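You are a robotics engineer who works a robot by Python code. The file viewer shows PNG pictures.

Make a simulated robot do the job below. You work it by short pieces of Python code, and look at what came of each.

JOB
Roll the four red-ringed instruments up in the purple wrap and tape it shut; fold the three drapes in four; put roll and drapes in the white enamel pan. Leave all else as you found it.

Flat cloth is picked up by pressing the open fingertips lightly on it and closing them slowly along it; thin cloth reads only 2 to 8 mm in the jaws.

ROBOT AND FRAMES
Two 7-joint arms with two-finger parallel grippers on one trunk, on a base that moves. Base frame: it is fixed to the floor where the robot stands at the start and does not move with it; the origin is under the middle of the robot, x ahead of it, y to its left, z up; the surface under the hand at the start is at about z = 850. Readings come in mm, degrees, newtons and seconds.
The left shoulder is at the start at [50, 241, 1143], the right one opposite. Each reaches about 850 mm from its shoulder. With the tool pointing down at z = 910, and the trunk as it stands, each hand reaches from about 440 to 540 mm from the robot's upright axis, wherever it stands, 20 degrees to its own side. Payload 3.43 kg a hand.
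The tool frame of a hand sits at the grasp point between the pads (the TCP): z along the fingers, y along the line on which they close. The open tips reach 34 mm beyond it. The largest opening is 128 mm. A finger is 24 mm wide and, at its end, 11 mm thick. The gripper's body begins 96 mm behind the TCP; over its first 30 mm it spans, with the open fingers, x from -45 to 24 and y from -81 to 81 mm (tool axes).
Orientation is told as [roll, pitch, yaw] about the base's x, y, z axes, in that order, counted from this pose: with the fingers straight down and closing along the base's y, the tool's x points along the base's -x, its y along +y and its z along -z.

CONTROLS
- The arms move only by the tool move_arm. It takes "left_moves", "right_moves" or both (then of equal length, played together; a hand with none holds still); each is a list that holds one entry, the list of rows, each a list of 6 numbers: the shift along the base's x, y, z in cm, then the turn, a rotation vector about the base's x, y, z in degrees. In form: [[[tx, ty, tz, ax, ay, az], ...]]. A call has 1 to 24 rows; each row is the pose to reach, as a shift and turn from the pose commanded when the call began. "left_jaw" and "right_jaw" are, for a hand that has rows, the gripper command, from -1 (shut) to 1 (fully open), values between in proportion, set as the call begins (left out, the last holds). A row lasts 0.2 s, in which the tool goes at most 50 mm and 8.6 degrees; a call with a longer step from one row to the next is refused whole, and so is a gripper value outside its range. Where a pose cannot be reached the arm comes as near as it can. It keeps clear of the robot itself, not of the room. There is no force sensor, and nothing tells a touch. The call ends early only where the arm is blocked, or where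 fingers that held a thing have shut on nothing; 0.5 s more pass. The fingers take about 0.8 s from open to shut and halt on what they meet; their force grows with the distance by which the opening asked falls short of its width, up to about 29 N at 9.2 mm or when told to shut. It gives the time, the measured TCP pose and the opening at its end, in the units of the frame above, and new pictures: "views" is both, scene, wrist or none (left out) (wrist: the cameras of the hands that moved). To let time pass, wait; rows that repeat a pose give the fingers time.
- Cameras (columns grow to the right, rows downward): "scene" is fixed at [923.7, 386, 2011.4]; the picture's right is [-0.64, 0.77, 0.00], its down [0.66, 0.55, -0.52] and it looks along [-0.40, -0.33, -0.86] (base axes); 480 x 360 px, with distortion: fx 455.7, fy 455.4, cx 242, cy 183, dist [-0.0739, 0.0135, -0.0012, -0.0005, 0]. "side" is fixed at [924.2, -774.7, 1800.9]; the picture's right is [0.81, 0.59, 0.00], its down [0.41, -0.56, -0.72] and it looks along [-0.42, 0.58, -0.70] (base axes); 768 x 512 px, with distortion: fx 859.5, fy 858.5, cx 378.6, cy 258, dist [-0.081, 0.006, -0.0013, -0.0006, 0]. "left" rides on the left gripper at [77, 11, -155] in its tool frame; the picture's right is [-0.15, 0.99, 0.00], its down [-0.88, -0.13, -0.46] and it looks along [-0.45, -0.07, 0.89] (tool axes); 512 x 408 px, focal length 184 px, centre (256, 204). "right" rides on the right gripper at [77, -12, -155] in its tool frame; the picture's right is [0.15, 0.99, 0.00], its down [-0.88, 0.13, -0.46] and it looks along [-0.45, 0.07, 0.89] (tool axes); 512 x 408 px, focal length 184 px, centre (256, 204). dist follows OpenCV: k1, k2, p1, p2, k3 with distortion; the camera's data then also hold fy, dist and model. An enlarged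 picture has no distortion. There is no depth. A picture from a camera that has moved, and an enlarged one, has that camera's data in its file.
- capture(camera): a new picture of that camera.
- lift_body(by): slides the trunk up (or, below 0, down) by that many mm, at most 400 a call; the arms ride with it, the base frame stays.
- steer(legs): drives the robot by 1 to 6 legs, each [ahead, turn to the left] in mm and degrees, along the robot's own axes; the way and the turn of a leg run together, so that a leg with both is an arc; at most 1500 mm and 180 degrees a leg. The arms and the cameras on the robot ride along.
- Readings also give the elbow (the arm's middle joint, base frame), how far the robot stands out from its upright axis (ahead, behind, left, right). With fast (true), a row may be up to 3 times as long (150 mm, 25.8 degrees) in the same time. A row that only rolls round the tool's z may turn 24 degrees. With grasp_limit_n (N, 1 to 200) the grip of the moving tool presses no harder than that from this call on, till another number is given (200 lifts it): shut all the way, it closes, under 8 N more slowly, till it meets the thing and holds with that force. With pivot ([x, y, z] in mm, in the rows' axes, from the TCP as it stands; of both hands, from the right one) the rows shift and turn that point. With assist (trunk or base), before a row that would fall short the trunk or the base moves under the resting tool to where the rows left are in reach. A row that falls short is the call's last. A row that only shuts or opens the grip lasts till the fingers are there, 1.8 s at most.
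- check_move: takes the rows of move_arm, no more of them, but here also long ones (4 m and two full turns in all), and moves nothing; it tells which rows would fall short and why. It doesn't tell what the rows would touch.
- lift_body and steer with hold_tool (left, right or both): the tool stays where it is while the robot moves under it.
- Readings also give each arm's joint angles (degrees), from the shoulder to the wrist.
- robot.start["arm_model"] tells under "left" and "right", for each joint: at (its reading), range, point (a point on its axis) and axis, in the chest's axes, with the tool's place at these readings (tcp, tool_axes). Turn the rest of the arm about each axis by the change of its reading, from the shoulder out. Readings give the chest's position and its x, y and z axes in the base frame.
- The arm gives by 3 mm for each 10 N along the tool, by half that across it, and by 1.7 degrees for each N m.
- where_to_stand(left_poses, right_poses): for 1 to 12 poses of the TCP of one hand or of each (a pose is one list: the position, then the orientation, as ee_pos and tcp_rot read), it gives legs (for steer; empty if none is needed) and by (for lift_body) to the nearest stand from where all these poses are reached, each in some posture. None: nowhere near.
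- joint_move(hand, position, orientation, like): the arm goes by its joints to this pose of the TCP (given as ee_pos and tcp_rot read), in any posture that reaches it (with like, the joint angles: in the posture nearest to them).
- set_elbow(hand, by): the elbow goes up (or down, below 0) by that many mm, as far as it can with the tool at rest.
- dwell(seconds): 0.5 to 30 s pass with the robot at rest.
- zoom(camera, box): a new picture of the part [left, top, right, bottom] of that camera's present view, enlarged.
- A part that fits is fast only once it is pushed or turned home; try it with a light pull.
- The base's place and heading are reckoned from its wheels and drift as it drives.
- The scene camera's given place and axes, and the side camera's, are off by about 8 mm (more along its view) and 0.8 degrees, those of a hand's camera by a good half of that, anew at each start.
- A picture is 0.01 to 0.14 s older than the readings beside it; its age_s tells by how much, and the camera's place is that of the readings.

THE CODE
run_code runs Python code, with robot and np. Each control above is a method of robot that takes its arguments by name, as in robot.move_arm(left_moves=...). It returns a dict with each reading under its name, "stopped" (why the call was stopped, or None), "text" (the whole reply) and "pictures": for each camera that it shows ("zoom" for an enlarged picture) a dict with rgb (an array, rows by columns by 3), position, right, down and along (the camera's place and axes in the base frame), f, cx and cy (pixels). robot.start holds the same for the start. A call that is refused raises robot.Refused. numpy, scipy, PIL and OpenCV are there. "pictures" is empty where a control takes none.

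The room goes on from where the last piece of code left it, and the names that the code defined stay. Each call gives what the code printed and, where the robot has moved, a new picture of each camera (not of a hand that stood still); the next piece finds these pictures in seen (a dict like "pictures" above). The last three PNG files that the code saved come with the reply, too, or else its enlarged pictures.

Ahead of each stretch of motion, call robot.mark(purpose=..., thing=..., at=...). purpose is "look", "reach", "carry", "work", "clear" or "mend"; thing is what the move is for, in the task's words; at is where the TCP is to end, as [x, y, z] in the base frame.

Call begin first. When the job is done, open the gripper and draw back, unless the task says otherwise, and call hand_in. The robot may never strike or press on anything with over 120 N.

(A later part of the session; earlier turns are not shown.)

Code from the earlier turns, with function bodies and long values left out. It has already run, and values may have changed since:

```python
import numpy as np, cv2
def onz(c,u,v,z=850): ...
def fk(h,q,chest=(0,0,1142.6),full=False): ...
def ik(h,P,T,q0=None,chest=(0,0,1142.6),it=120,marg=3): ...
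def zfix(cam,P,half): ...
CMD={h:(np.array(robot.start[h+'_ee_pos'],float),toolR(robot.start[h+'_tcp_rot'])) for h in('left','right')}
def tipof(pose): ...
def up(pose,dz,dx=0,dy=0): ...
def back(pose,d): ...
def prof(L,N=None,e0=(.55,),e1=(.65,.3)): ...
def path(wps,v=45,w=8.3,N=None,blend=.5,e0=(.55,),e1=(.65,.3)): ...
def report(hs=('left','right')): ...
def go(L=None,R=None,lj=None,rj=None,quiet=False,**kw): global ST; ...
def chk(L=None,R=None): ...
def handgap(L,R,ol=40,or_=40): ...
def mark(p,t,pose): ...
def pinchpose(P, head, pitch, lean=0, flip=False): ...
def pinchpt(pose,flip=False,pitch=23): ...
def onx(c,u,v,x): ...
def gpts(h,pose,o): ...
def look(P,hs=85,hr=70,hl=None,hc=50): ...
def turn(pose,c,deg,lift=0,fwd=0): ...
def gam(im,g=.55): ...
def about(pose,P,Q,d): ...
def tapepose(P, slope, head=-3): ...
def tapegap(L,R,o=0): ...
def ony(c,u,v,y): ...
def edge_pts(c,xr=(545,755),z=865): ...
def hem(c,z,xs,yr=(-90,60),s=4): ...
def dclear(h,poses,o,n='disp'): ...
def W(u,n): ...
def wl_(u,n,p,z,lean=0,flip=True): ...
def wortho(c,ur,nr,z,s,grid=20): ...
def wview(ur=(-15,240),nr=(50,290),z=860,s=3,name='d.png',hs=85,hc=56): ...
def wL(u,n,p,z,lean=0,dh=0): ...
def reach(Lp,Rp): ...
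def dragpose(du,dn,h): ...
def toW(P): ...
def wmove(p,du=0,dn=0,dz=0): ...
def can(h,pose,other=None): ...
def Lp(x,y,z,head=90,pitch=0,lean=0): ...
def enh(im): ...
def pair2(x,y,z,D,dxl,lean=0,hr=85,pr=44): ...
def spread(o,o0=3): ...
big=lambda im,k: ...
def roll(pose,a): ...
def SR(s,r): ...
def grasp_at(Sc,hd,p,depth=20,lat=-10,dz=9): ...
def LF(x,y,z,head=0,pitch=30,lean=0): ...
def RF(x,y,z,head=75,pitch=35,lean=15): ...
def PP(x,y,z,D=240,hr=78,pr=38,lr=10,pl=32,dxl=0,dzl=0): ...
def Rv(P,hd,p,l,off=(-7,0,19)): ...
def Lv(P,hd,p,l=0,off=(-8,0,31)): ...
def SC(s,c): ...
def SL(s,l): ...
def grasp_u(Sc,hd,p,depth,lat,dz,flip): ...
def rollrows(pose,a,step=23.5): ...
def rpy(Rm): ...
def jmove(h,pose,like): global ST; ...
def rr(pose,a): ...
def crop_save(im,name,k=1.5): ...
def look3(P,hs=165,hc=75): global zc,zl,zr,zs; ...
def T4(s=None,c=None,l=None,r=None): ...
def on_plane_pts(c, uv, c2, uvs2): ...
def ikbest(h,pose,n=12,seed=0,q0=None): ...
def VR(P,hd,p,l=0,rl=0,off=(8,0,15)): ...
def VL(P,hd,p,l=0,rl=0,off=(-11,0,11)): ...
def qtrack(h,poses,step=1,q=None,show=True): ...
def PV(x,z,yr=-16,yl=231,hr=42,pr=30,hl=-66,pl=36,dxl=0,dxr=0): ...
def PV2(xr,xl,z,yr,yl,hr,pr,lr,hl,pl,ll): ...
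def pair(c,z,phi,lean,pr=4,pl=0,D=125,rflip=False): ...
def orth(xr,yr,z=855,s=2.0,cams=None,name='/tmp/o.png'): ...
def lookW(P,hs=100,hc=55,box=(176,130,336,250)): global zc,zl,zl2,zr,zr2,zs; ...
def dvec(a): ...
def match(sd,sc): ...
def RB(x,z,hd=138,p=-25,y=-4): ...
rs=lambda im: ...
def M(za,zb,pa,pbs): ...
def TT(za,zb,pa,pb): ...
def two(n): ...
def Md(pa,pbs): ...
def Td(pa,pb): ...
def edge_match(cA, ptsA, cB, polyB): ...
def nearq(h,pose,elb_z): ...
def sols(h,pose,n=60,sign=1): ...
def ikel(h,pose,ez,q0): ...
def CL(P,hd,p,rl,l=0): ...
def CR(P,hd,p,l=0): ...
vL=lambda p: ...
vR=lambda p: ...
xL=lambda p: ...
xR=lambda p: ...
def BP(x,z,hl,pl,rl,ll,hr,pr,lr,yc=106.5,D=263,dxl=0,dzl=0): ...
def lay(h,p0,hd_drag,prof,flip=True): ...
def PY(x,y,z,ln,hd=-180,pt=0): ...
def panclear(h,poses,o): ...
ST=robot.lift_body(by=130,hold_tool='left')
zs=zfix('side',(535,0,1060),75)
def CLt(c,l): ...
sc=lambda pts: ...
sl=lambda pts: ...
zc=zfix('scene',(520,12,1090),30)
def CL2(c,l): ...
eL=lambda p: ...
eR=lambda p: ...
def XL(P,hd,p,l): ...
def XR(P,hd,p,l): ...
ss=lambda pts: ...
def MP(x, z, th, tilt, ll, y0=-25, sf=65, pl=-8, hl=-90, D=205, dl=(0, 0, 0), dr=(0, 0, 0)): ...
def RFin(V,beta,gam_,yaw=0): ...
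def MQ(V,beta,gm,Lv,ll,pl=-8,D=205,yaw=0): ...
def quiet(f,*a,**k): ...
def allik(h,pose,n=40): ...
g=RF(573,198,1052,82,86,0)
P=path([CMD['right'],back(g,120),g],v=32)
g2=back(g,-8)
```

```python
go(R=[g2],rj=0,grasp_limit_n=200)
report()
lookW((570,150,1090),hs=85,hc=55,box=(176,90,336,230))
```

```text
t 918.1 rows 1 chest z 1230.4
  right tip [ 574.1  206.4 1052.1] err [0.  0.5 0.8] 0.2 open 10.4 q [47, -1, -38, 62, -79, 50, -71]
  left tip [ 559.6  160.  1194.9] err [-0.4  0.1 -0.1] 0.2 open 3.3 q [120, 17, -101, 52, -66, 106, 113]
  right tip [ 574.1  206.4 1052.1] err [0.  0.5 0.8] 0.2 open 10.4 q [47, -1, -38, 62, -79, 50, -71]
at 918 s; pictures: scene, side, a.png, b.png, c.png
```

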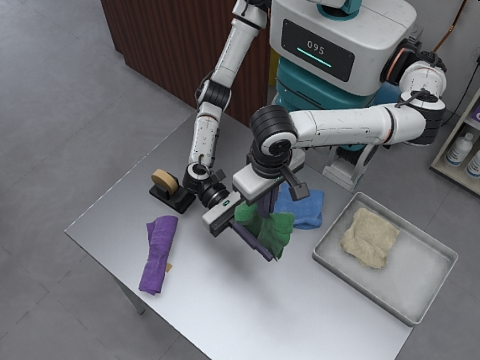

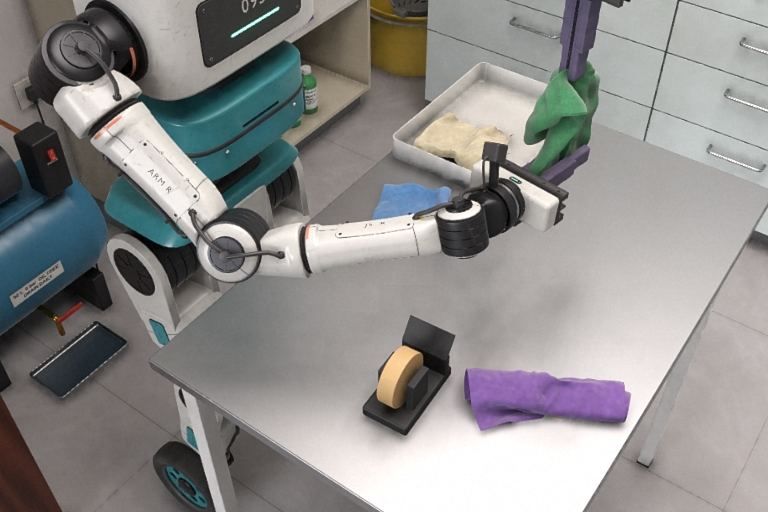

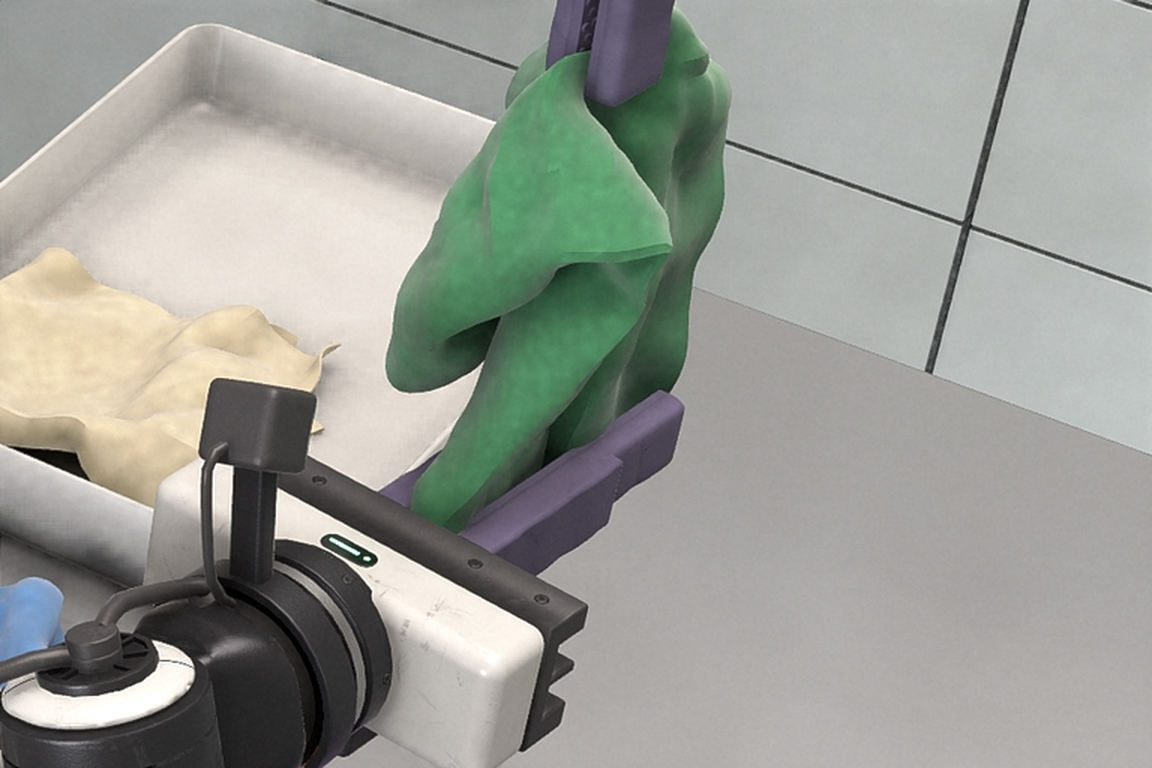

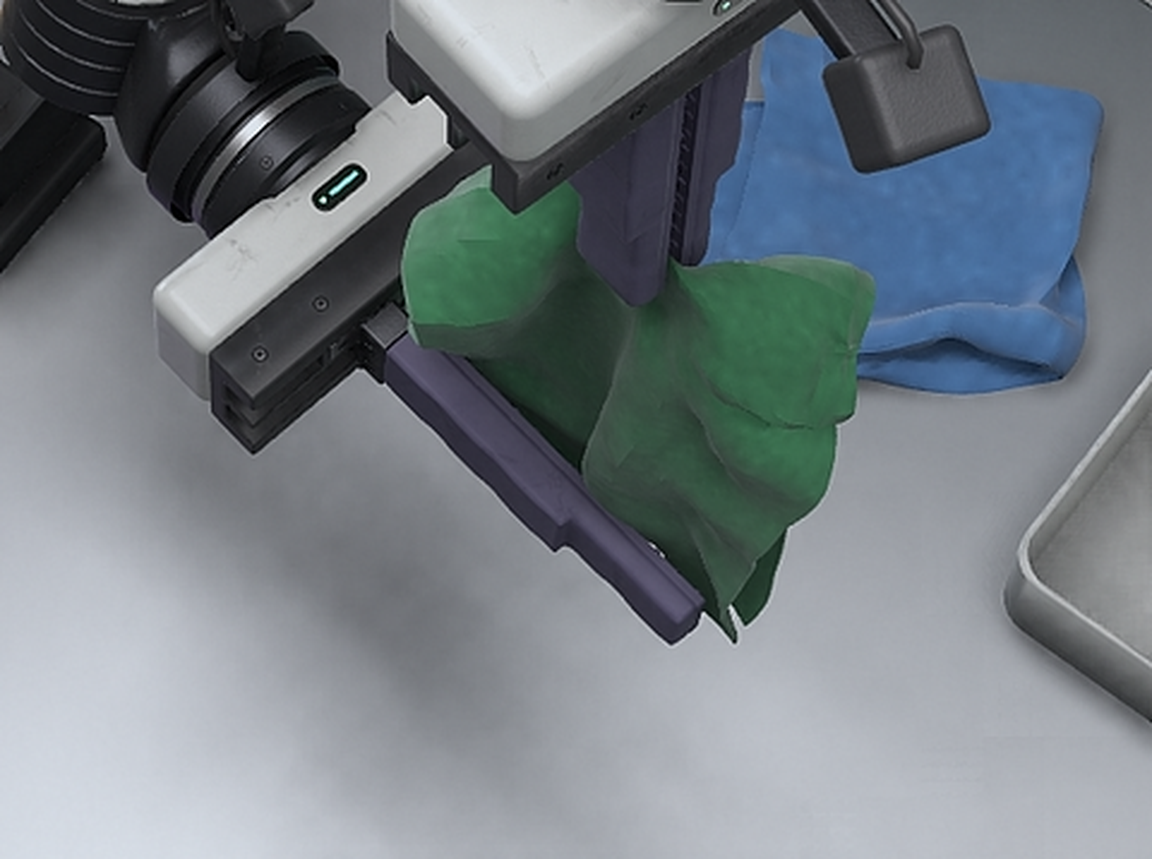

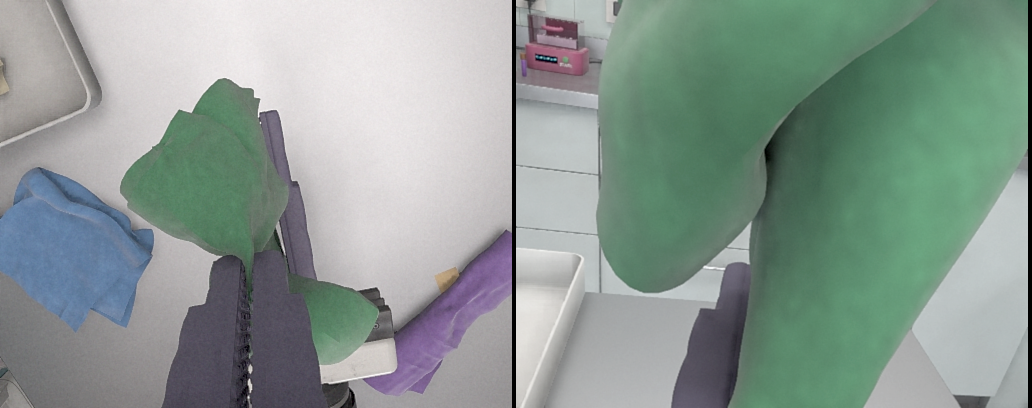

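```python
print(robot.start['arm_model']['left']['range'])
for x,y,z,hd,p in [(610,206,1177,82,86),(600,230,1177,82,86),(590,250,1177,80,86),(574,206,1190,82,86),(560,250,1190,80,86)]:
    print('R',x,y,z,can('right',RF(x,y,z,hd,p,0),LF(480,400,1175,78,0)))
print(CMD['left'][1].round(2), tipof(CMD['left']))
for x,y,z,hd,p in [(570,120,985,-98,84),(570,120,985,-98,76),(540,140,985,-98,84),(570,160,1000,-98,88)]:
    t=LF(x,y,z,hd,p)
    print('L',x,y,z,hd,p,can('left',t,RF(600,206,1177,82,86,0)))
    print(ik('left',t[0],t[1],np.array(ST['left_joint angles'])))
```

```text
[[-66.0, 170.0], [-23.0, 147.0], [-147.0, 147.0], [2.0, 144.0], [-164.0, 164.0], [-115.0, 115.0], [-172.0, 172.0]]
R 610 206 1177 ok
R 600 230 1177 ok
R 590 250 1177 ok
R 574 206 1190 ok
R 560 250 1190 ok
[[ 0.21  0.98  0.  ]
 [ 0.98 -0.21  0.  ]
 [ 0.    0.   -1.  ]] [ 560.  160. 1195.]
L 570 120 985 -98 84 ok
(array([  67.02511991,   16.93264872,  -61.39298583,    7.51447542,
        -36.39923592,  105.17662446, -111.68947682]), np.float64(1.6342218252282452), np.float64(0.5246569943588392))
L 570 120 985 -98 76 ok
(array([  66.35787305,   26.55977908,  -66.42267523,   29.1384761 ,
        -36.391824  ,   94.08568701, -103.87228685]), np.float64(0.08424865631435967), np.float64(0.017249704832302284))
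L 540 140 985 -98 84 ok
(array([  59.18346222,   31.8356874 ,  -61.64322248,   35.64438455,
        -31.67597582,   95.73751324, -105.52262068]), np.float64(0.1248768942958661), np.float64(0.017657346786197282))
L 570 160 1000 -98 88 joint 4 at its end (1 is at the shoulder); short by 7.0 mm and 5.0 deg
(array([  64.67735153,   22.83762025,  -52.88974466,   14.49831249,
        -39.67349367,  107.2633819 , -109.06151995]), np.float64(14.74183816465891), np.float64(1.5831858718154646))
at 918 s; pictures: scene, side
```

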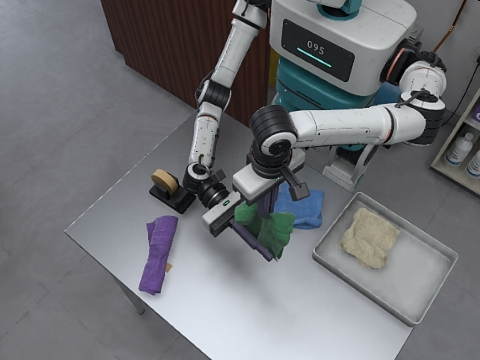

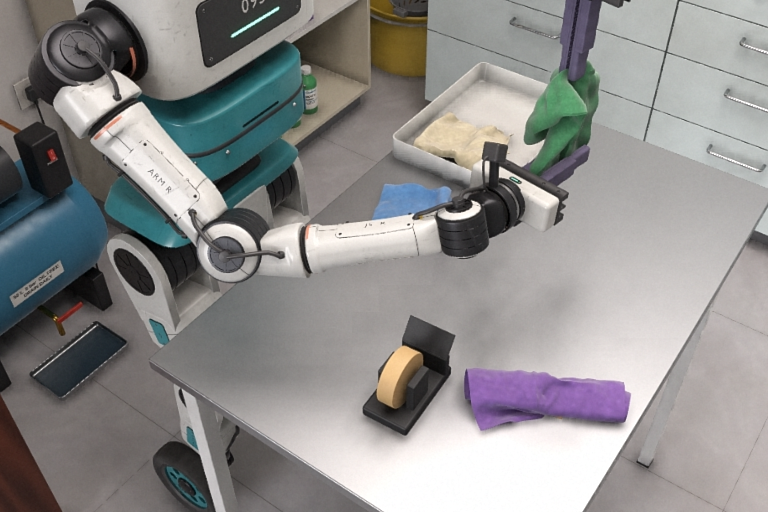

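```python
Ls=[];Rs=[]
N=10
for s in prof(1.0,N,(.55,),(.65,.3)):
    a=np.radians(92*s); r=139-17*np.sin(a)**2*1.0
    dR=np.array([-4*s,8*s,133*s])
    bar=np.array([566,150,1056])+dR
    rel=np.array([-6*(1-s)-r*np.sin(a)*.99,10+7*s,r*np.cos(a)])
    Rs.append(up(g2,dR[2],dR[0],dR[1])); Ls.append(LF(*(bar+rel),78,0))
for a,b in zip(Ls,Rs): print(tipof(a).round(),tipof(b).round())
chk(Ls,Rs); handgap(Ls,Rs,5,11)
```

```text
[ 546.  161. 1203.] [ 574.  206. 1060.]
[ 521.  163. 1212.] [ 573.  207. 1076.]
[ 499.  164. 1216.] [ 573.  208. 1091.]
[ 479.  166. 1215.] [ 572.  209. 1107.]
[ 464.  168. 1212.] [ 572.  210. 1123.]
[ 453.  170. 1206.] [ 571.  211. 1138.]
[ 446.  172. 1199.] [ 571.  212. 1154.]
[ 442.  173. 1192.] [ 571.  213. 1170.]
[ 441.  174. 1187.] [ 570.  214. 1180.]
[ 441.  175. 1185.] [ 570.  214. 1184.]
chk 10 every row is in reach
handgap (np.float64(64.0), 9, 'fing', 'body')
at 918 s; pictures: scene, side
```

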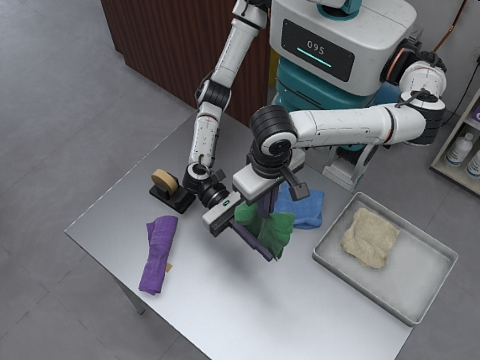

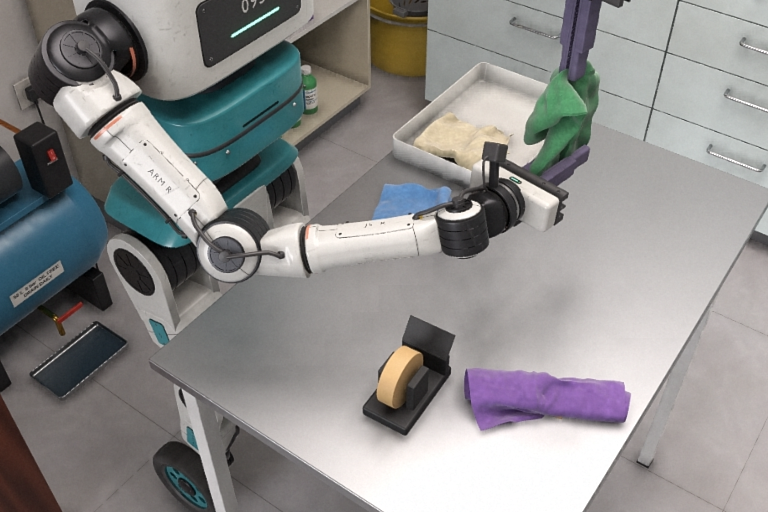

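```python
Ls=[];Rs=[]
for s in prof(1.0,10,(.55,),(.65,.3)):
    a=np.radians(103*s); r=139-40*s**.9
    dR=np.array([-4*s,8*s,140*s])
    bar=np.array([566,150,1056])+dR
    rel=np.array([-6*(1-s)-r*np.sin(a)*.99,10+7*s,r*np.cos(a)])
    Rs.append(up(g2,dR[2],dR[0],dR[1])); Ls.append(LF(*(bar+rel),78,0))
print(tipof(Ls[-1]),tipof(Rs[-1]))
t=chk(Ls,Rs); handgap(Ls,Rs,40,11)
if 'every row' in t:
    mark('work','green drape',Rs[-1])
    go(Ls,Rs)
    lookW((510,160,1150),hs=110,hc=65,box=(126,90,336,260))
```

```text
[ 466.50198995  175.         1173.72984562] [ 570.11067266  213.9028466  1191.44194821]
chk 10 every row is in reach
handgap (np.float64(39.1), 9, 'fing', 'fing')
t 920.5 rows 10 chest z 1229.5
  left tip [ 466.   174.8 1173.8] err [-0.5 -0.1  0.1] 0.2 open 3.7 q [125, 34, -101, 86, -62, 100, 130]
  right tip [ 569.9  214.  1191.7] err [-0.2  0.1  0.4] 0.3 open 10.0 q [60, 0, -40, 72, -86, 49, -47]
at 921 s; pictures: scene, right, left, side, a.png, b.png, c.png
```

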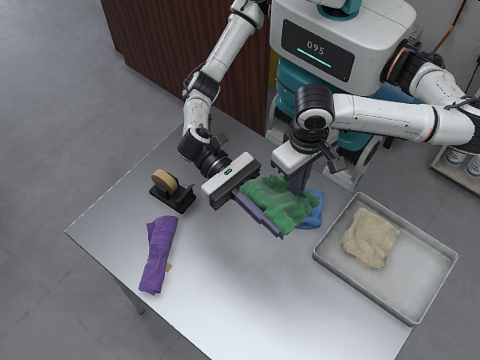

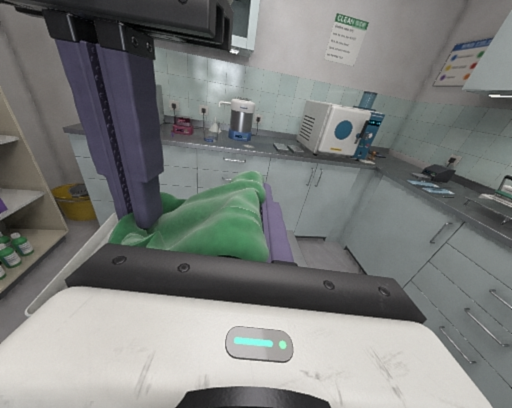

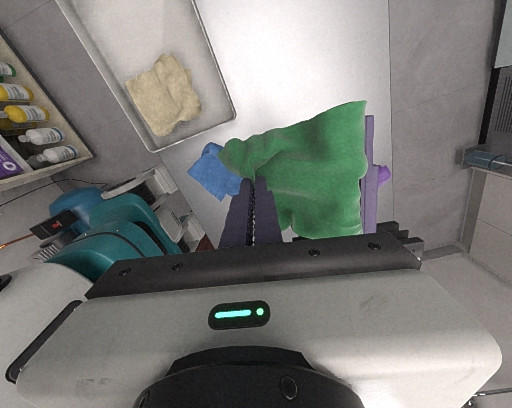

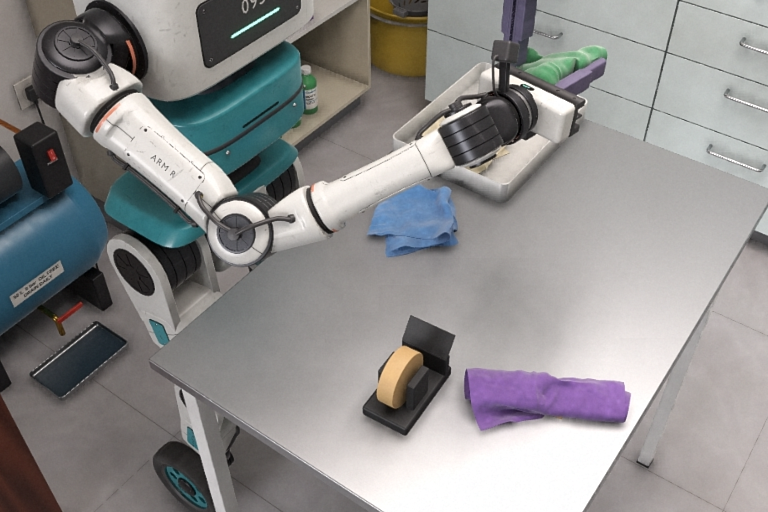

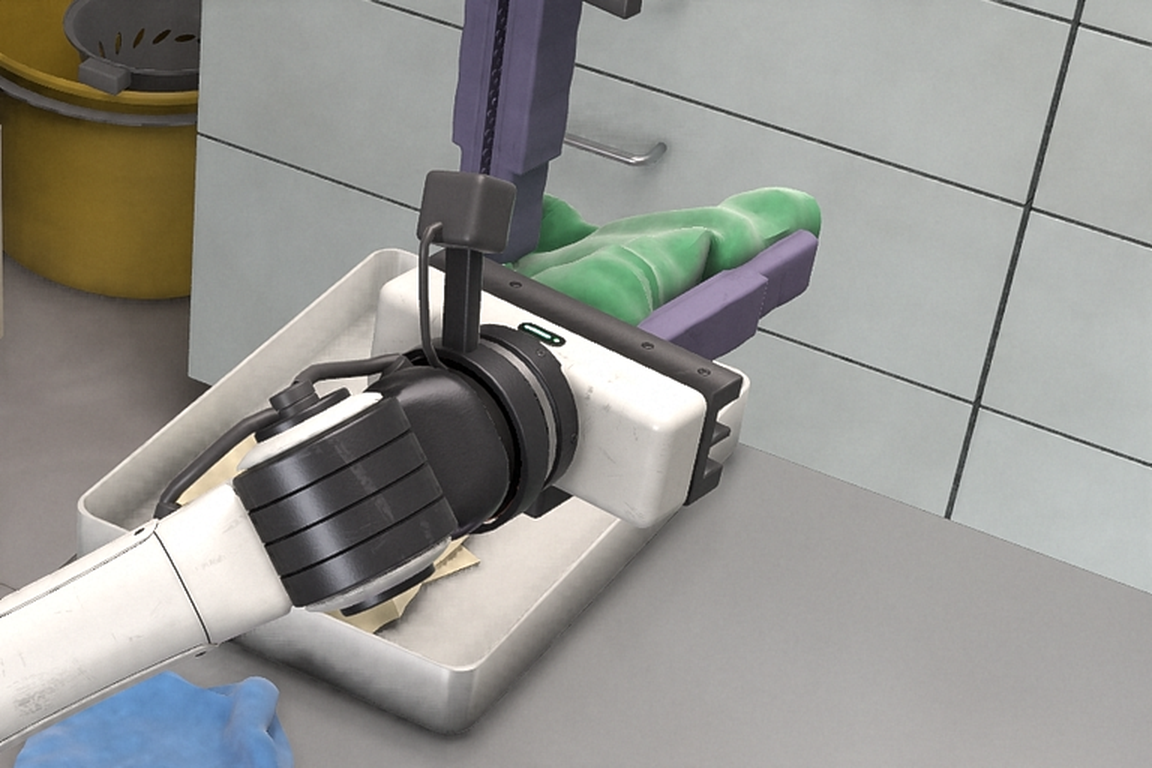

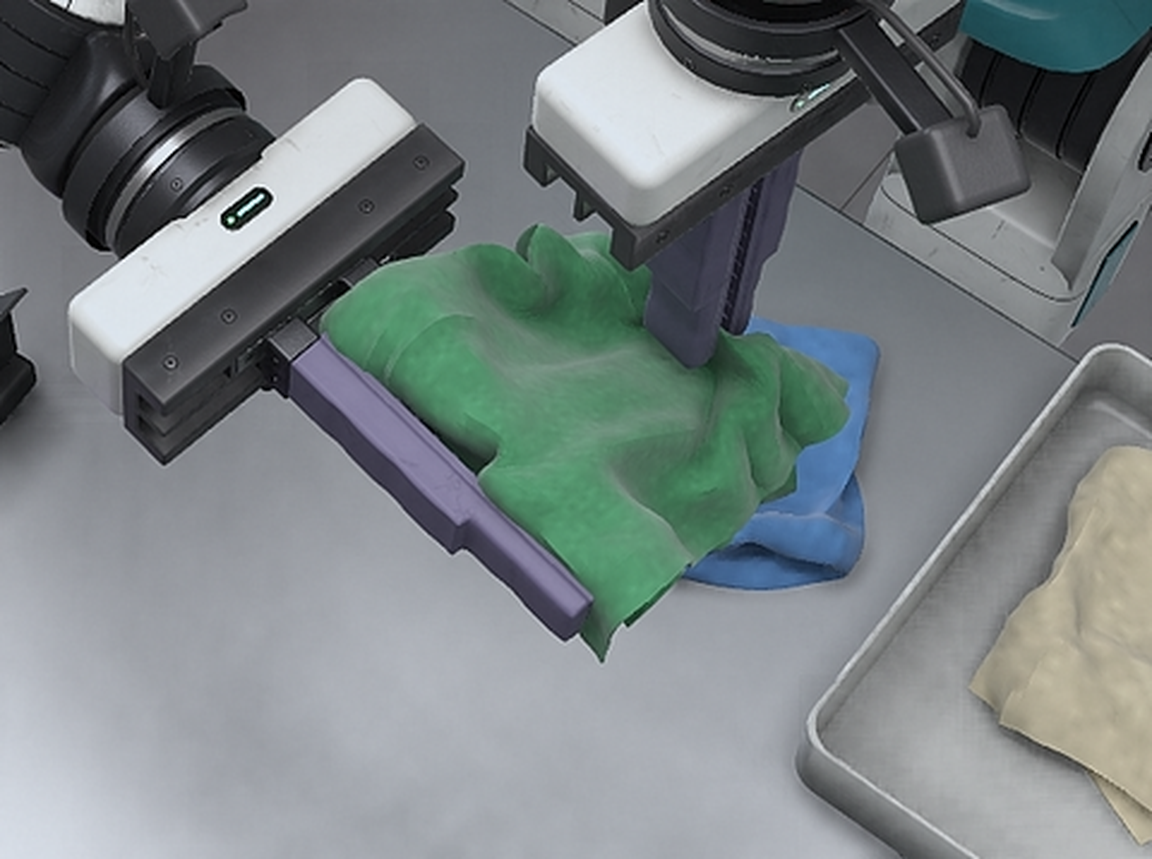

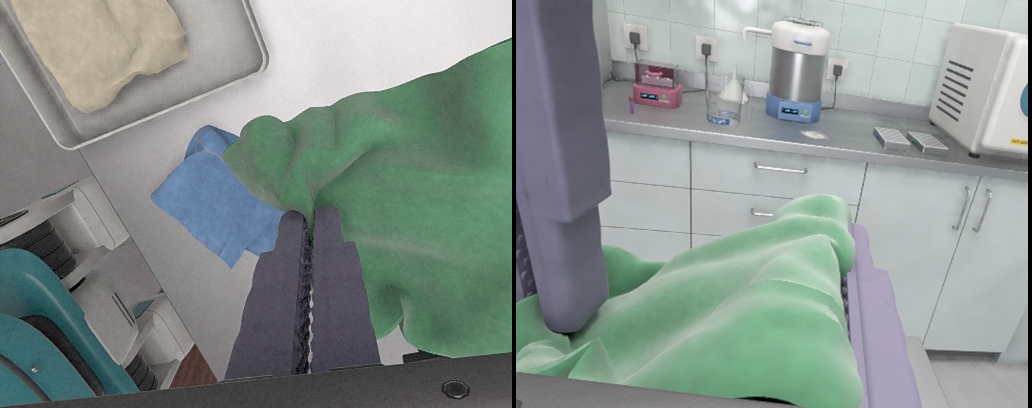

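```python
l0=CMD['left']
t1=LF(452,205,1200,70,0)
mark('clear','green drape',t1)
go(L=[l0],lj=40)
go(L=path([l0,t1],v=25))
report()
lookW((535,160,1100),hs=140,hc=70,box=(160,90,400,280))
```

```text
t 921.9 rows 1 chest z 1229.5
  left tip [ 466.2  174.8 1173.9] err [-0.3 -0.1  0.2] 0.2 open 39.6 q [125, 34, -101, 86, -62, 101, 130]
t 923.5 rows 4 chest z 1229.5
  left tip [ 451.6  205.3 1199.7] err [-0.3  0.3 -0.3] 0.3 open 39.6 q [127, 38, -99, 87, -62, 106, 121]
  left tip [ 451.6  205.3 1199.7] err [-0.3  0.3 -0.3] 0.3 open 39.6 q [127, 38, -99, 87, -62, 106, 121]
  right tip [ 570.2  214.  1191.7] err [0.1 0.1 0.4] 0.2 open 10.0 q [60, 0, -40, 72, -86, 49, -47]
at 927 s; pictures: scene, left, side, a.png, b.png, c.png
```

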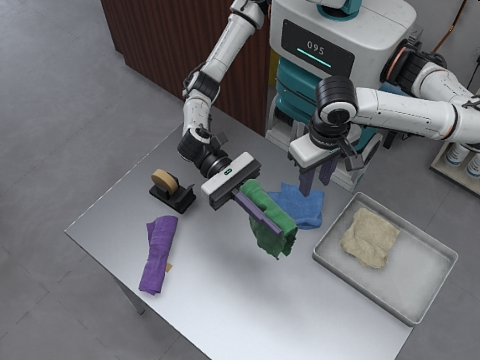

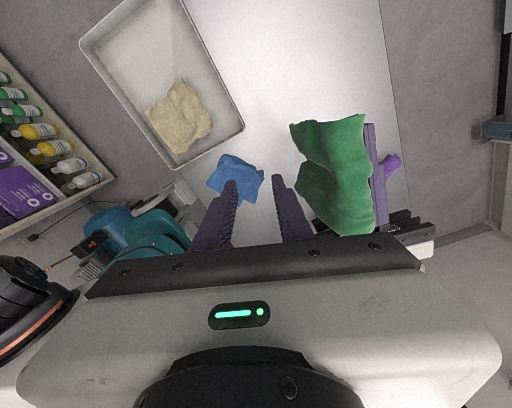

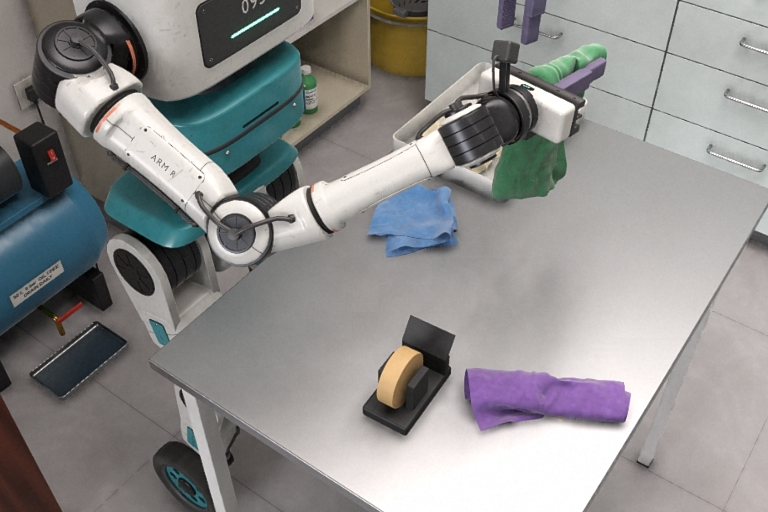

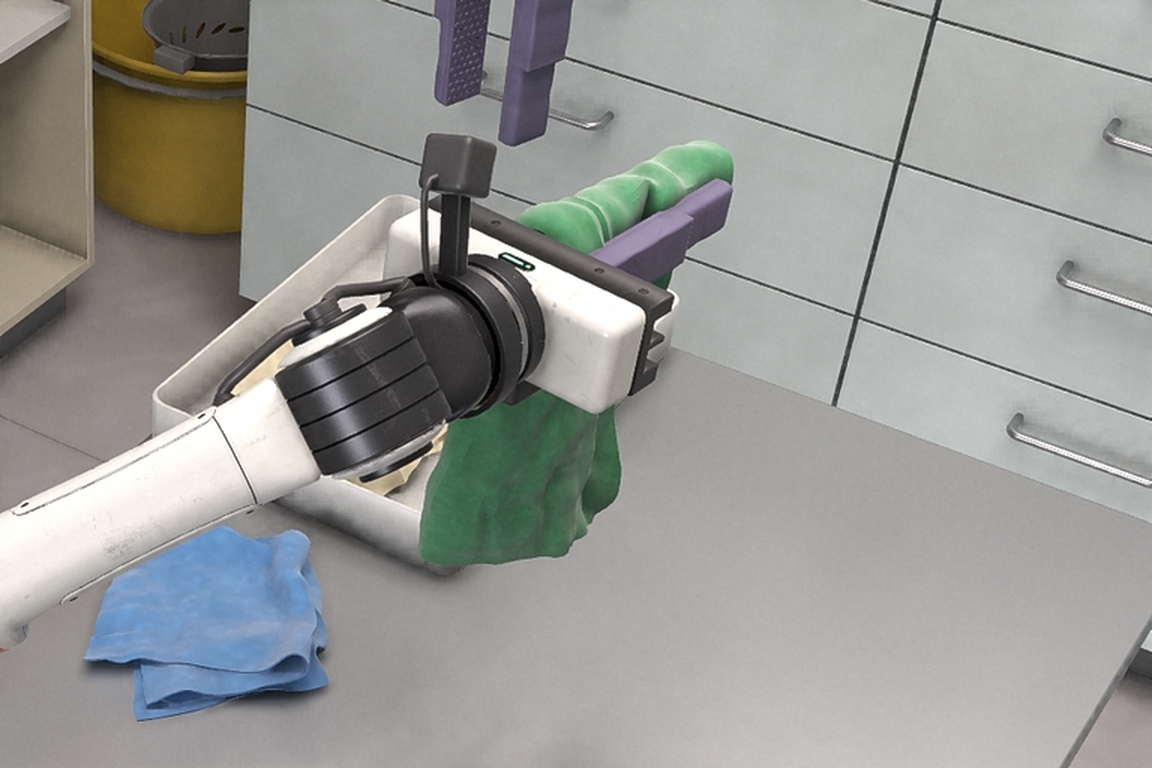

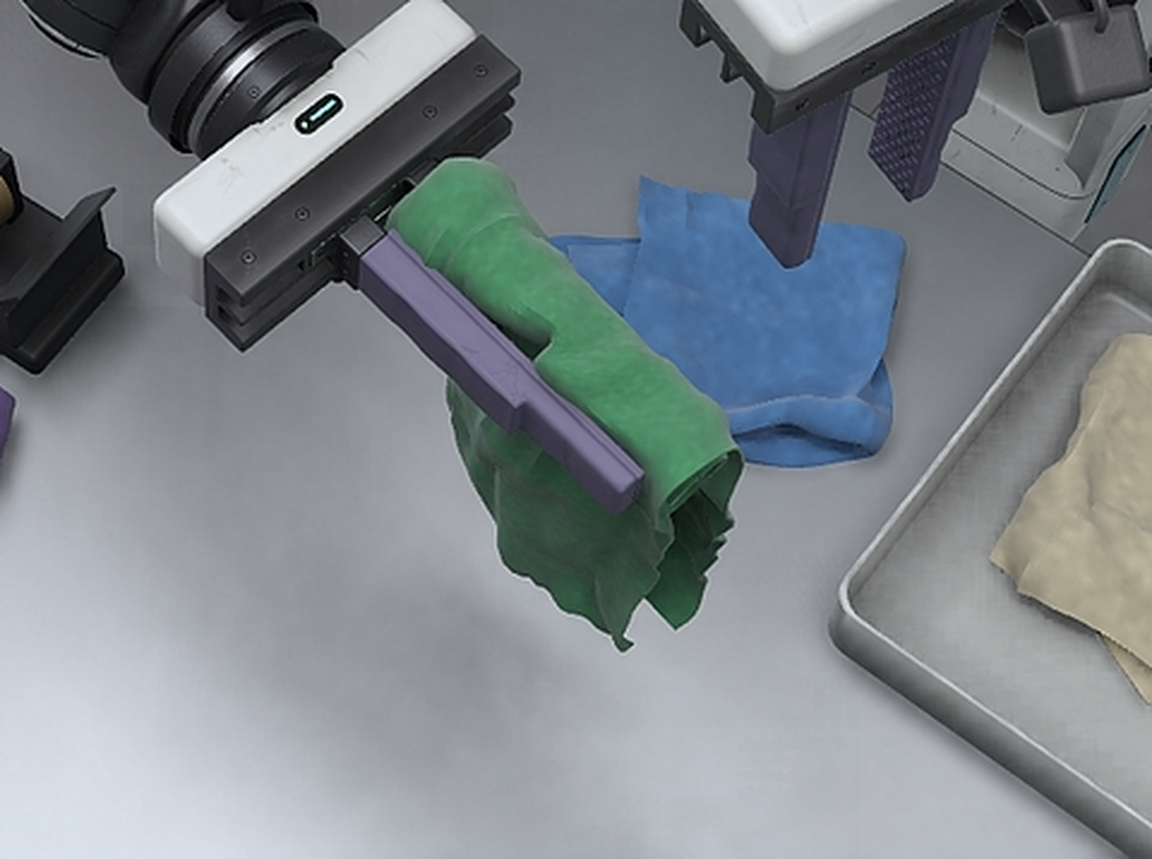

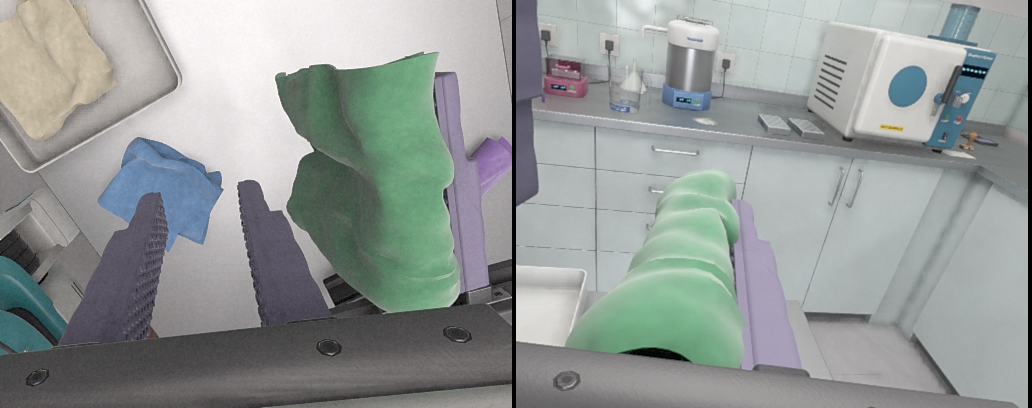

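```python
zs2=zfix('side',(535,150,1020),55); zc2=zfix('scene',(535,190,1050),38)
crop_save(gam(zs2['rgb'],.6),'/tmp/a.png',1.5); crop_save(gam(zc2['rgb'],.55),'/tmp/b.png',2.4)
for z in (990,1000,1010):
    print('z',z)
    print(' side',[onz(zs,u/1.5,v/1.5,z)[:2].round().tolist() for u,v in [(420,550),(440,564),(500,563),(565,555),(585,530),(600,512),(620,480)]])
    print(' scene',[onz(zc,u/2.4,v/2.4,z)[:2].round().tolist() for u,v in [(500,555),(560,605),(625,650),(645,600),(678,628)]])
```

```text
z 990
 side [[488.0, 109.0], [502.0, 105.0], [529.0, 125.0], [554.0, 151.0], [553.0, 177.0], [552.0, 196.0], [548.0, 228.0]]
 scene [[551.0, 142.0], [553.0, 173.0], [553.0, 204.0], [531.0, 198.0], [532.0, 215.0]]
z 1000
 side [[493.0, 98.0], [508.0, 94.0], [533.0, 114.0], [559.0, 140.0], [558.0, 165.0], [557.0, 184.0], [553.0, 216.0]]
 scene [[555.0, 144.0], [557.0, 175.0], [556.0, 206.0], [535.0, 200.0], [536.0, 217.0]]
z 1010
 side [[498.0, 87.0], [513.0, 83.0], [538.0, 102.0], [563.0, 128.0], [562.0, 153.0], [562.0, 172.0], [558.0, 203.0]]
 scene [[558.0, 147.0], [561.0, 177.0], [560.0, 208.0], [538.0, 202.0], [540.0, 219.0]]
at 927 s; pictures: a.png, b.png
```

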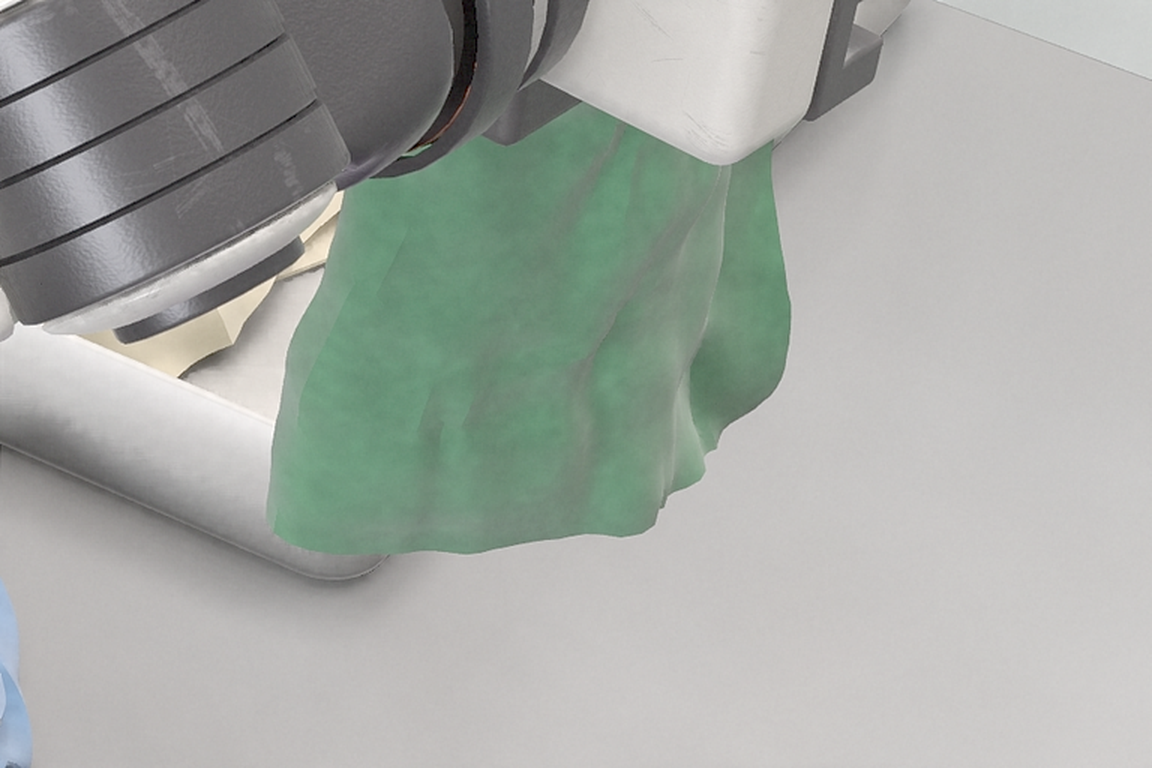

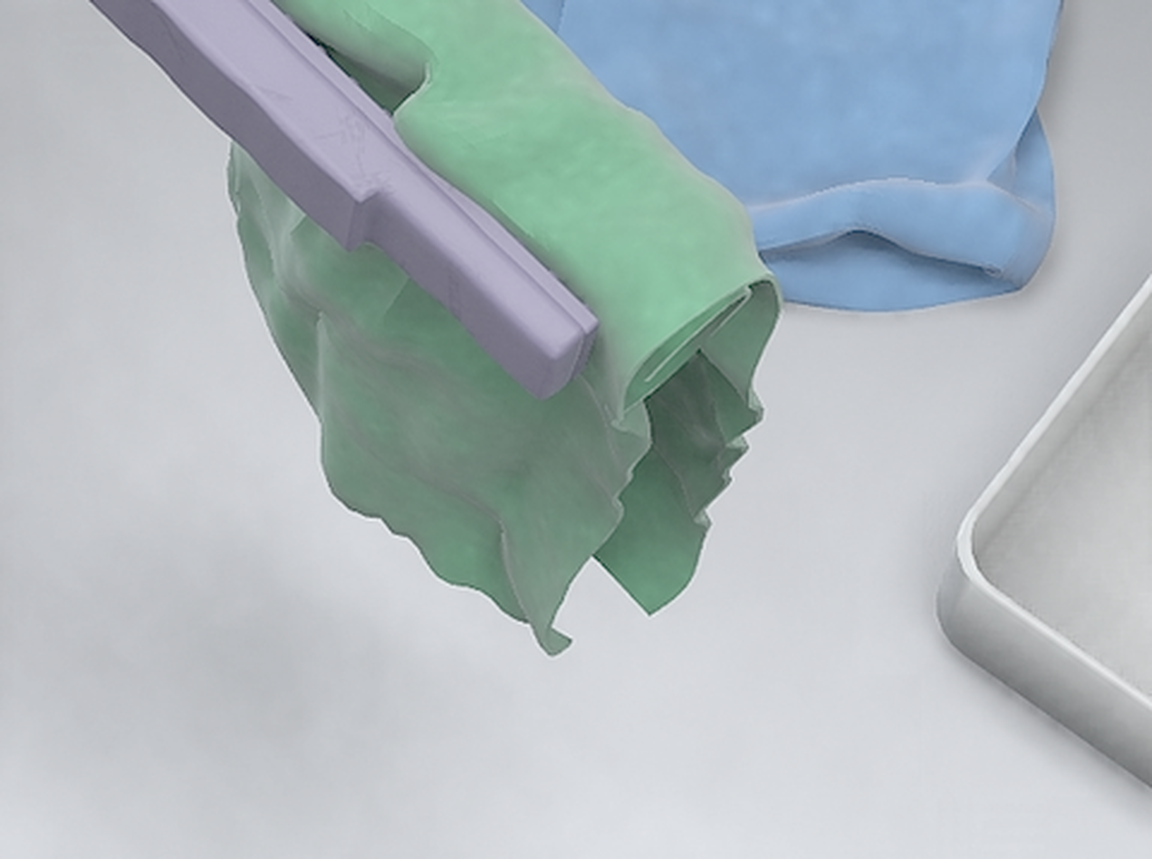

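```python
park=LF(480,560,1250,0,10)
for hd,p,ty in [(90,76,530),(82,76,525),(75,76,520),(82,84,520),(90,76,420),(80,76,420)]:
    for x,z in [(420,1100),(290,1060),(270,980),(380,900)]:
        print(hd,p,ty,x,z,can('right',RF(x,ty,z,hd,p,0),park))
print(ST['text'][:1500])
```

```text
90 76 530 420 1100 the arm would meet the robot's body; short by 138.0 mm and 5.0 degrees
90 76 530 290 1060 the arm would meet the robot's body; short by 141.0 mm and 4.0 degrees
90 76 530 270 980 the arm would meet the robot's body; short by 156.0 mm and 4.0 degrees
90 76 530 380 900 the arm would meet the robot's body; short by 198.0 mm and 5.0 degrees
82 76 525 420 1100 the arm would meet the robot's body; short by 123.0 mm and 3.0 degrees
82 76 525 290 1060 the arm would meet the robot's body; short by 134.0 mm and 3.0 degrees
82 76 525 270 980 the arm would meet the robot's body; short by 153.0 mm and 3.0 degrees
82 76 525 380 900 the arm would meet the robot's body; short by 185.0 mm and 4.0 degrees
75 76 520 420 1100 the arm would meet the robot's body; short by 118.0 mm and 4.0 degrees
75 76 520 290 1060 the arm would meet the robot's body; short by 134.0 mm and 4.0 degrees
75 76 520 270 980 the arm would meet the robot's body; short by 151.0 mm and 4.0 degrees
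75 76 520 380 900 the arm would meet the robot's body; short by 168.0 mm and 5.0 degrees
82 84 520 420 1100 the arm would meet the robot's body; short by 118.0 mm and 0.0 degrees
82 84 520 290 1060 the arm would meet the robot's body; short by 121.0 mm and 0.0 degrees
82 84 520 270 980 the arm would meet the robot's body; short by 143.0 mm and 0.0 degrees
82 84 520 380 900 the arm would meet the robot's body; short by 185.0 mm and 1.0 degrees
90 76 420 420 1100 ok
90 76 420 290 1060 ok
90 76 420 270 980 ok
90 76 420 380 900 the arm would meet the robot's body; short by 55.0 mm and 1.0 degrees;
80 76 420 420 1100 ok
80 76 420 290 1060 the arm would meet the robot's body; short by 6.0 mm and 0.0 degrees; 
80 76 420 270 980 the arm would meet the robot's body; short by 12.0 mm and 0.0 degrees;
80 76 420 380 900 the arm would meet the robot's body; short by 52.0 mm and 1.0 degrees;
clock: 923.5
left_ee_pos: [451.7, 205.3, 1233.7]
left_tcp_rot: [-0.1, 0.0, -109.7]
left_opening: 39.6
left_joint angles: [126.8, 37.9, -98.8, 87.1, -61.5, 105.5, 121.1]
left_elbow: [257.0, 416.0, 1381.0]
right_ee_pos: [565.5, 180.4, 1194.2]
right_tcp_rot: [-0.4, 85.8, -98.4]
right_opening: 10.0
right_joint angles: [59.5, 0.3, -39.7, 71.5, -85.6, 49.3, -47.2]
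right_elbow: [325.0, -230.0, 1086.0]
left joints allow a turn about the tool's z of: [290.0, -70.0]
trunk travel left (down, up): [-401.0, 0.0]
robot x, y, heading: [1.7, 2.0, -0.2]
stands out: [620.0, 280.0, 480.0, 300.0]
chest position: [-0.0, -0.0, 1229.5]
chest axes: [[1.0, 0.0, 0.0], [0.0, 1.0, 0.0], [0.0, 0.0, 1.0]]
at 927 s; pictures: scene, side
```

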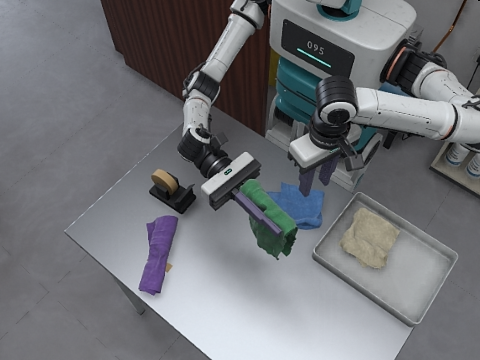

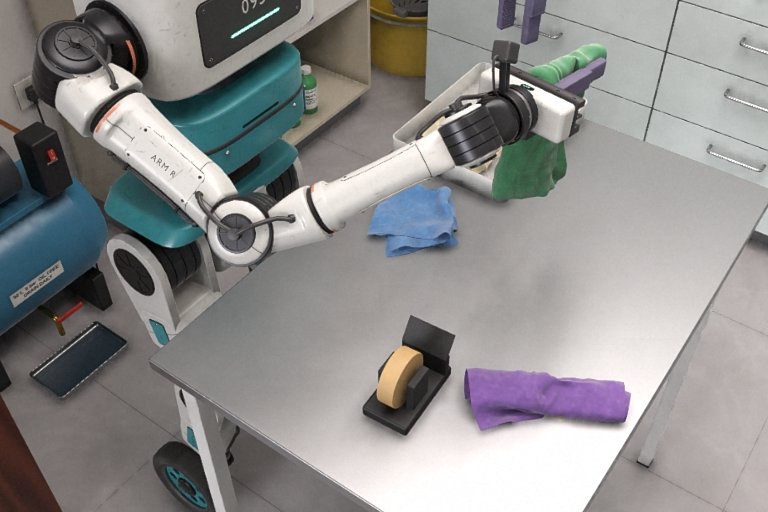

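```python
rp=RF(560,100,1190,80,86,0)
for hd,p in [(-90,76),(-90,80),(-90,84),(-84,82),(-80,84),(-96,78)]:
    print(hd,p,[can('left',LF(x,437,z,hd,p),rp)[:48] for x,z in [(520,1110),(420,1100),(290,1060),(270,980),(380,900)]])
q=np.array([60,30,-60,35,-32,96,-105.])
for x,y,z,hd,p in [(520,110,1005,-103,86),(540,240,1010,-100,84),(520,437,1110,-90,78),(420,437,1100,-90,78),(290,437,1060,-90,78),(270,437,980,-90,78),(380,437,900,-90,78)]:
    t=LF(x,y,z,hd,p); q,e,a=ik('left',t[0],t[1],q); print(x,y,z,np.round(q),round(e,1),round(a,1),fk('left',q,full=True)[2][3].round())
```

```text
-90 76 ['joint 6 at its end (1 is at the shoulder); short', 'ok', 'ok', 'ok', 'joint 6 at its end (1 is at the shoulder); short']
-90 80 ['joint 6 at its end (1 is at the shoulder); short', 'joint 6 at its end (1 is at the shoulder); short', 'ok', 'ok', 'joint 6 at its end (1 is at the shoulder); short']
-90 84 ['joint 6 at its end (1 is at the shoulder); short', 'joint 6 at its end (1 is at the shoulder); short', 'ok', 'ok', 'joint 6 at its end (1 is at the shoulder); short']
-84 82 ['joint 6 at its end (1 is at the shoulder); short', 'ok', 'ok', 'joint 3, 6 at its end (1 is at the shoulder); sh', 'joint 6 at its end (1 is at the shoulder); short']
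-80 84 ['joint 6 at its end (1 is at the shoulder); short', 'ok', 'ok', 'joint 3, 6 at its end (1 is at the shoulder); sh', 'joint 6 at its end (1 is at the shoulder); short']
-96 78 ['joint 6 at its end (1 is at the shoulder); short', 'joint 6 at its end (1 is at the shoulder); short', 'ok', 'ok', 'joint 6 at its end (1 is at the shoulder); short']
520 110 1005 [  59.   31.  -60.   42.  -32.   96. -102.] 0.0 0.0 [ 289.  388. 1095.]
540 240 1010 [  72.   32. -101.   15.   -0.  112. -115.] 7.9 2.7 [ 308.  391. 1142.]
520 437 1110 [  89.   57. -111.   23.   -0.  112. -108.] 25.1 9.3 [ 236.  490. 1218.]
420 437 1100 [ 100.   71. -126.   45.   -0.  112. -114.] 7.1 2.9 [ 166.  529. 1237.]
290 437 1060 [ 106.   94. -127.   67.  -14.  111. -117.] 0.0 0.0 [  49.  552. 1216.]
270 437 980 [  96.   86. -141.   61.   -6.  108. -138.] 0.0 0.0 [  83.  550. 1217.]
380 437 900 [  56.   60. -106.   26.   -0.  112. -138.] 11.3 4.3 [ 188.  501. 1129.]
at 927 s; pictures: scene, side
```

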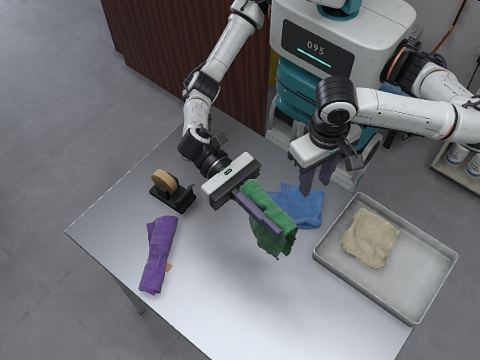

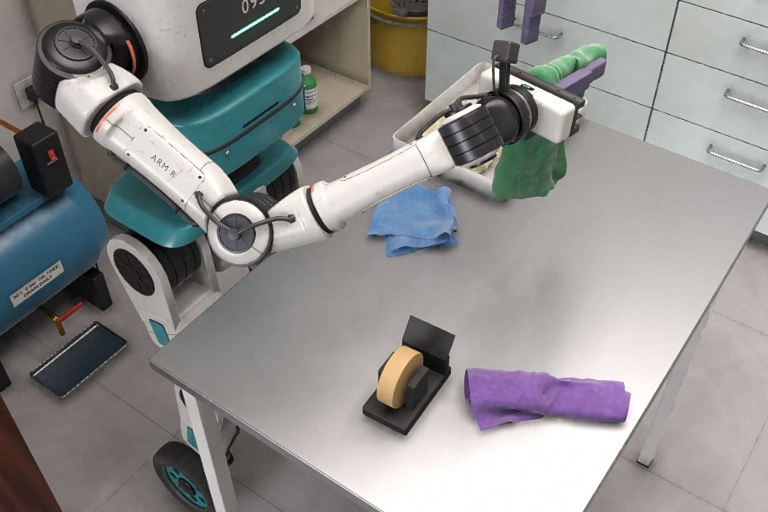

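```python
def reachable(h,t,dz,q0):
    q,e,a=ik(h,t[0]+np.array([0,0,dz]),t[1],np.array(q0,float)); return q,e,a
for dz in (0,80,160):
  for hd,p in [(-90,76),(-90,80),(-85,80),(-80,80),(-90,70)]:
    q=np.array([100,71,-126,45,0,108,-114.]); o=[]
    for x,z in [(470,1110),(420,1100),(290,1060),(262,960),(330,895),(365,895),(395,905)]:
        q,e,a=reachable('left',LF(x,437,z,hd,p),dz,q); o.append((round(float(e)),round(float(a))))
    print(dz,hd,p,o)
```

```text
0 -90 76 [(13, 5), (6, 2), (0, 0), (0, 0), (2, 1), (7, 3), (11, 4)]
0 -90 80 [(16, 6), (8, 4), (0, 0), (0, 0), (7, 3), (12, 5), (16, 6)]
0 -85 80 [(8, 3), (1, 0), (0, 0), (0, 0), (2, 1), (6, 2), (10, 4)]
0 -80 80 [(0, 0), (0, 0), (0, 0), (0, 0), (0, 0), (0, 0), (3, 1)]
0 -90 70 [(9, 4), (1, 0), (0, 0), (0, 0), (0, 0), (0, 0), (3, 1)]
80 -90 76 [(15, 6), (8, 3), (0, 0), (0, 0), (0, 0), (0, 0), (4, 2)]
80 -90 80 [(16, 7), (10, 4), (2, 1), (0, 0), (1, 1), (5, 2), (8, 3)]
80 -85 80 [(8, 3), (2, 1), (0, 0), (0, 0), (0, 0), (0, 0), (2, 1)]
80 -80 80 [(0, 0), (0, 0), (0, 0), (0, 0), (0, 0), (0, 0), (0, 0)]
80 -90 70 [(13, 5), (6, 2), (0, 0), (0, 0), (0, 0), (0, 0), (0, 0)]
160 -90 76 [(20, 13), (13, 5), (10, 2), (0, 0), (0, 0), (0, 0), (2, 1)]
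160 -90 80 [(12, 11), (13, 5), (8, 3), (1, 0), (0, 0), (3, 1), (6, 2)]
160 -85 80 [(11, 5), (5, 2), (0, 0), (0, 0), (0, 0), (0, 0), (0, 0)]
160 -80 80 [(3, 1), (0, 0), (0, 0), (0, 0), (0, 0), (0, 0), (0, 0)]
160 -90 70 [(12, 11), (12, 5), (4, 1), (0, 0), (0, 0), (0, 0), (0, 0)]
at 927 s; pictures: none, as the robot has not moved
```

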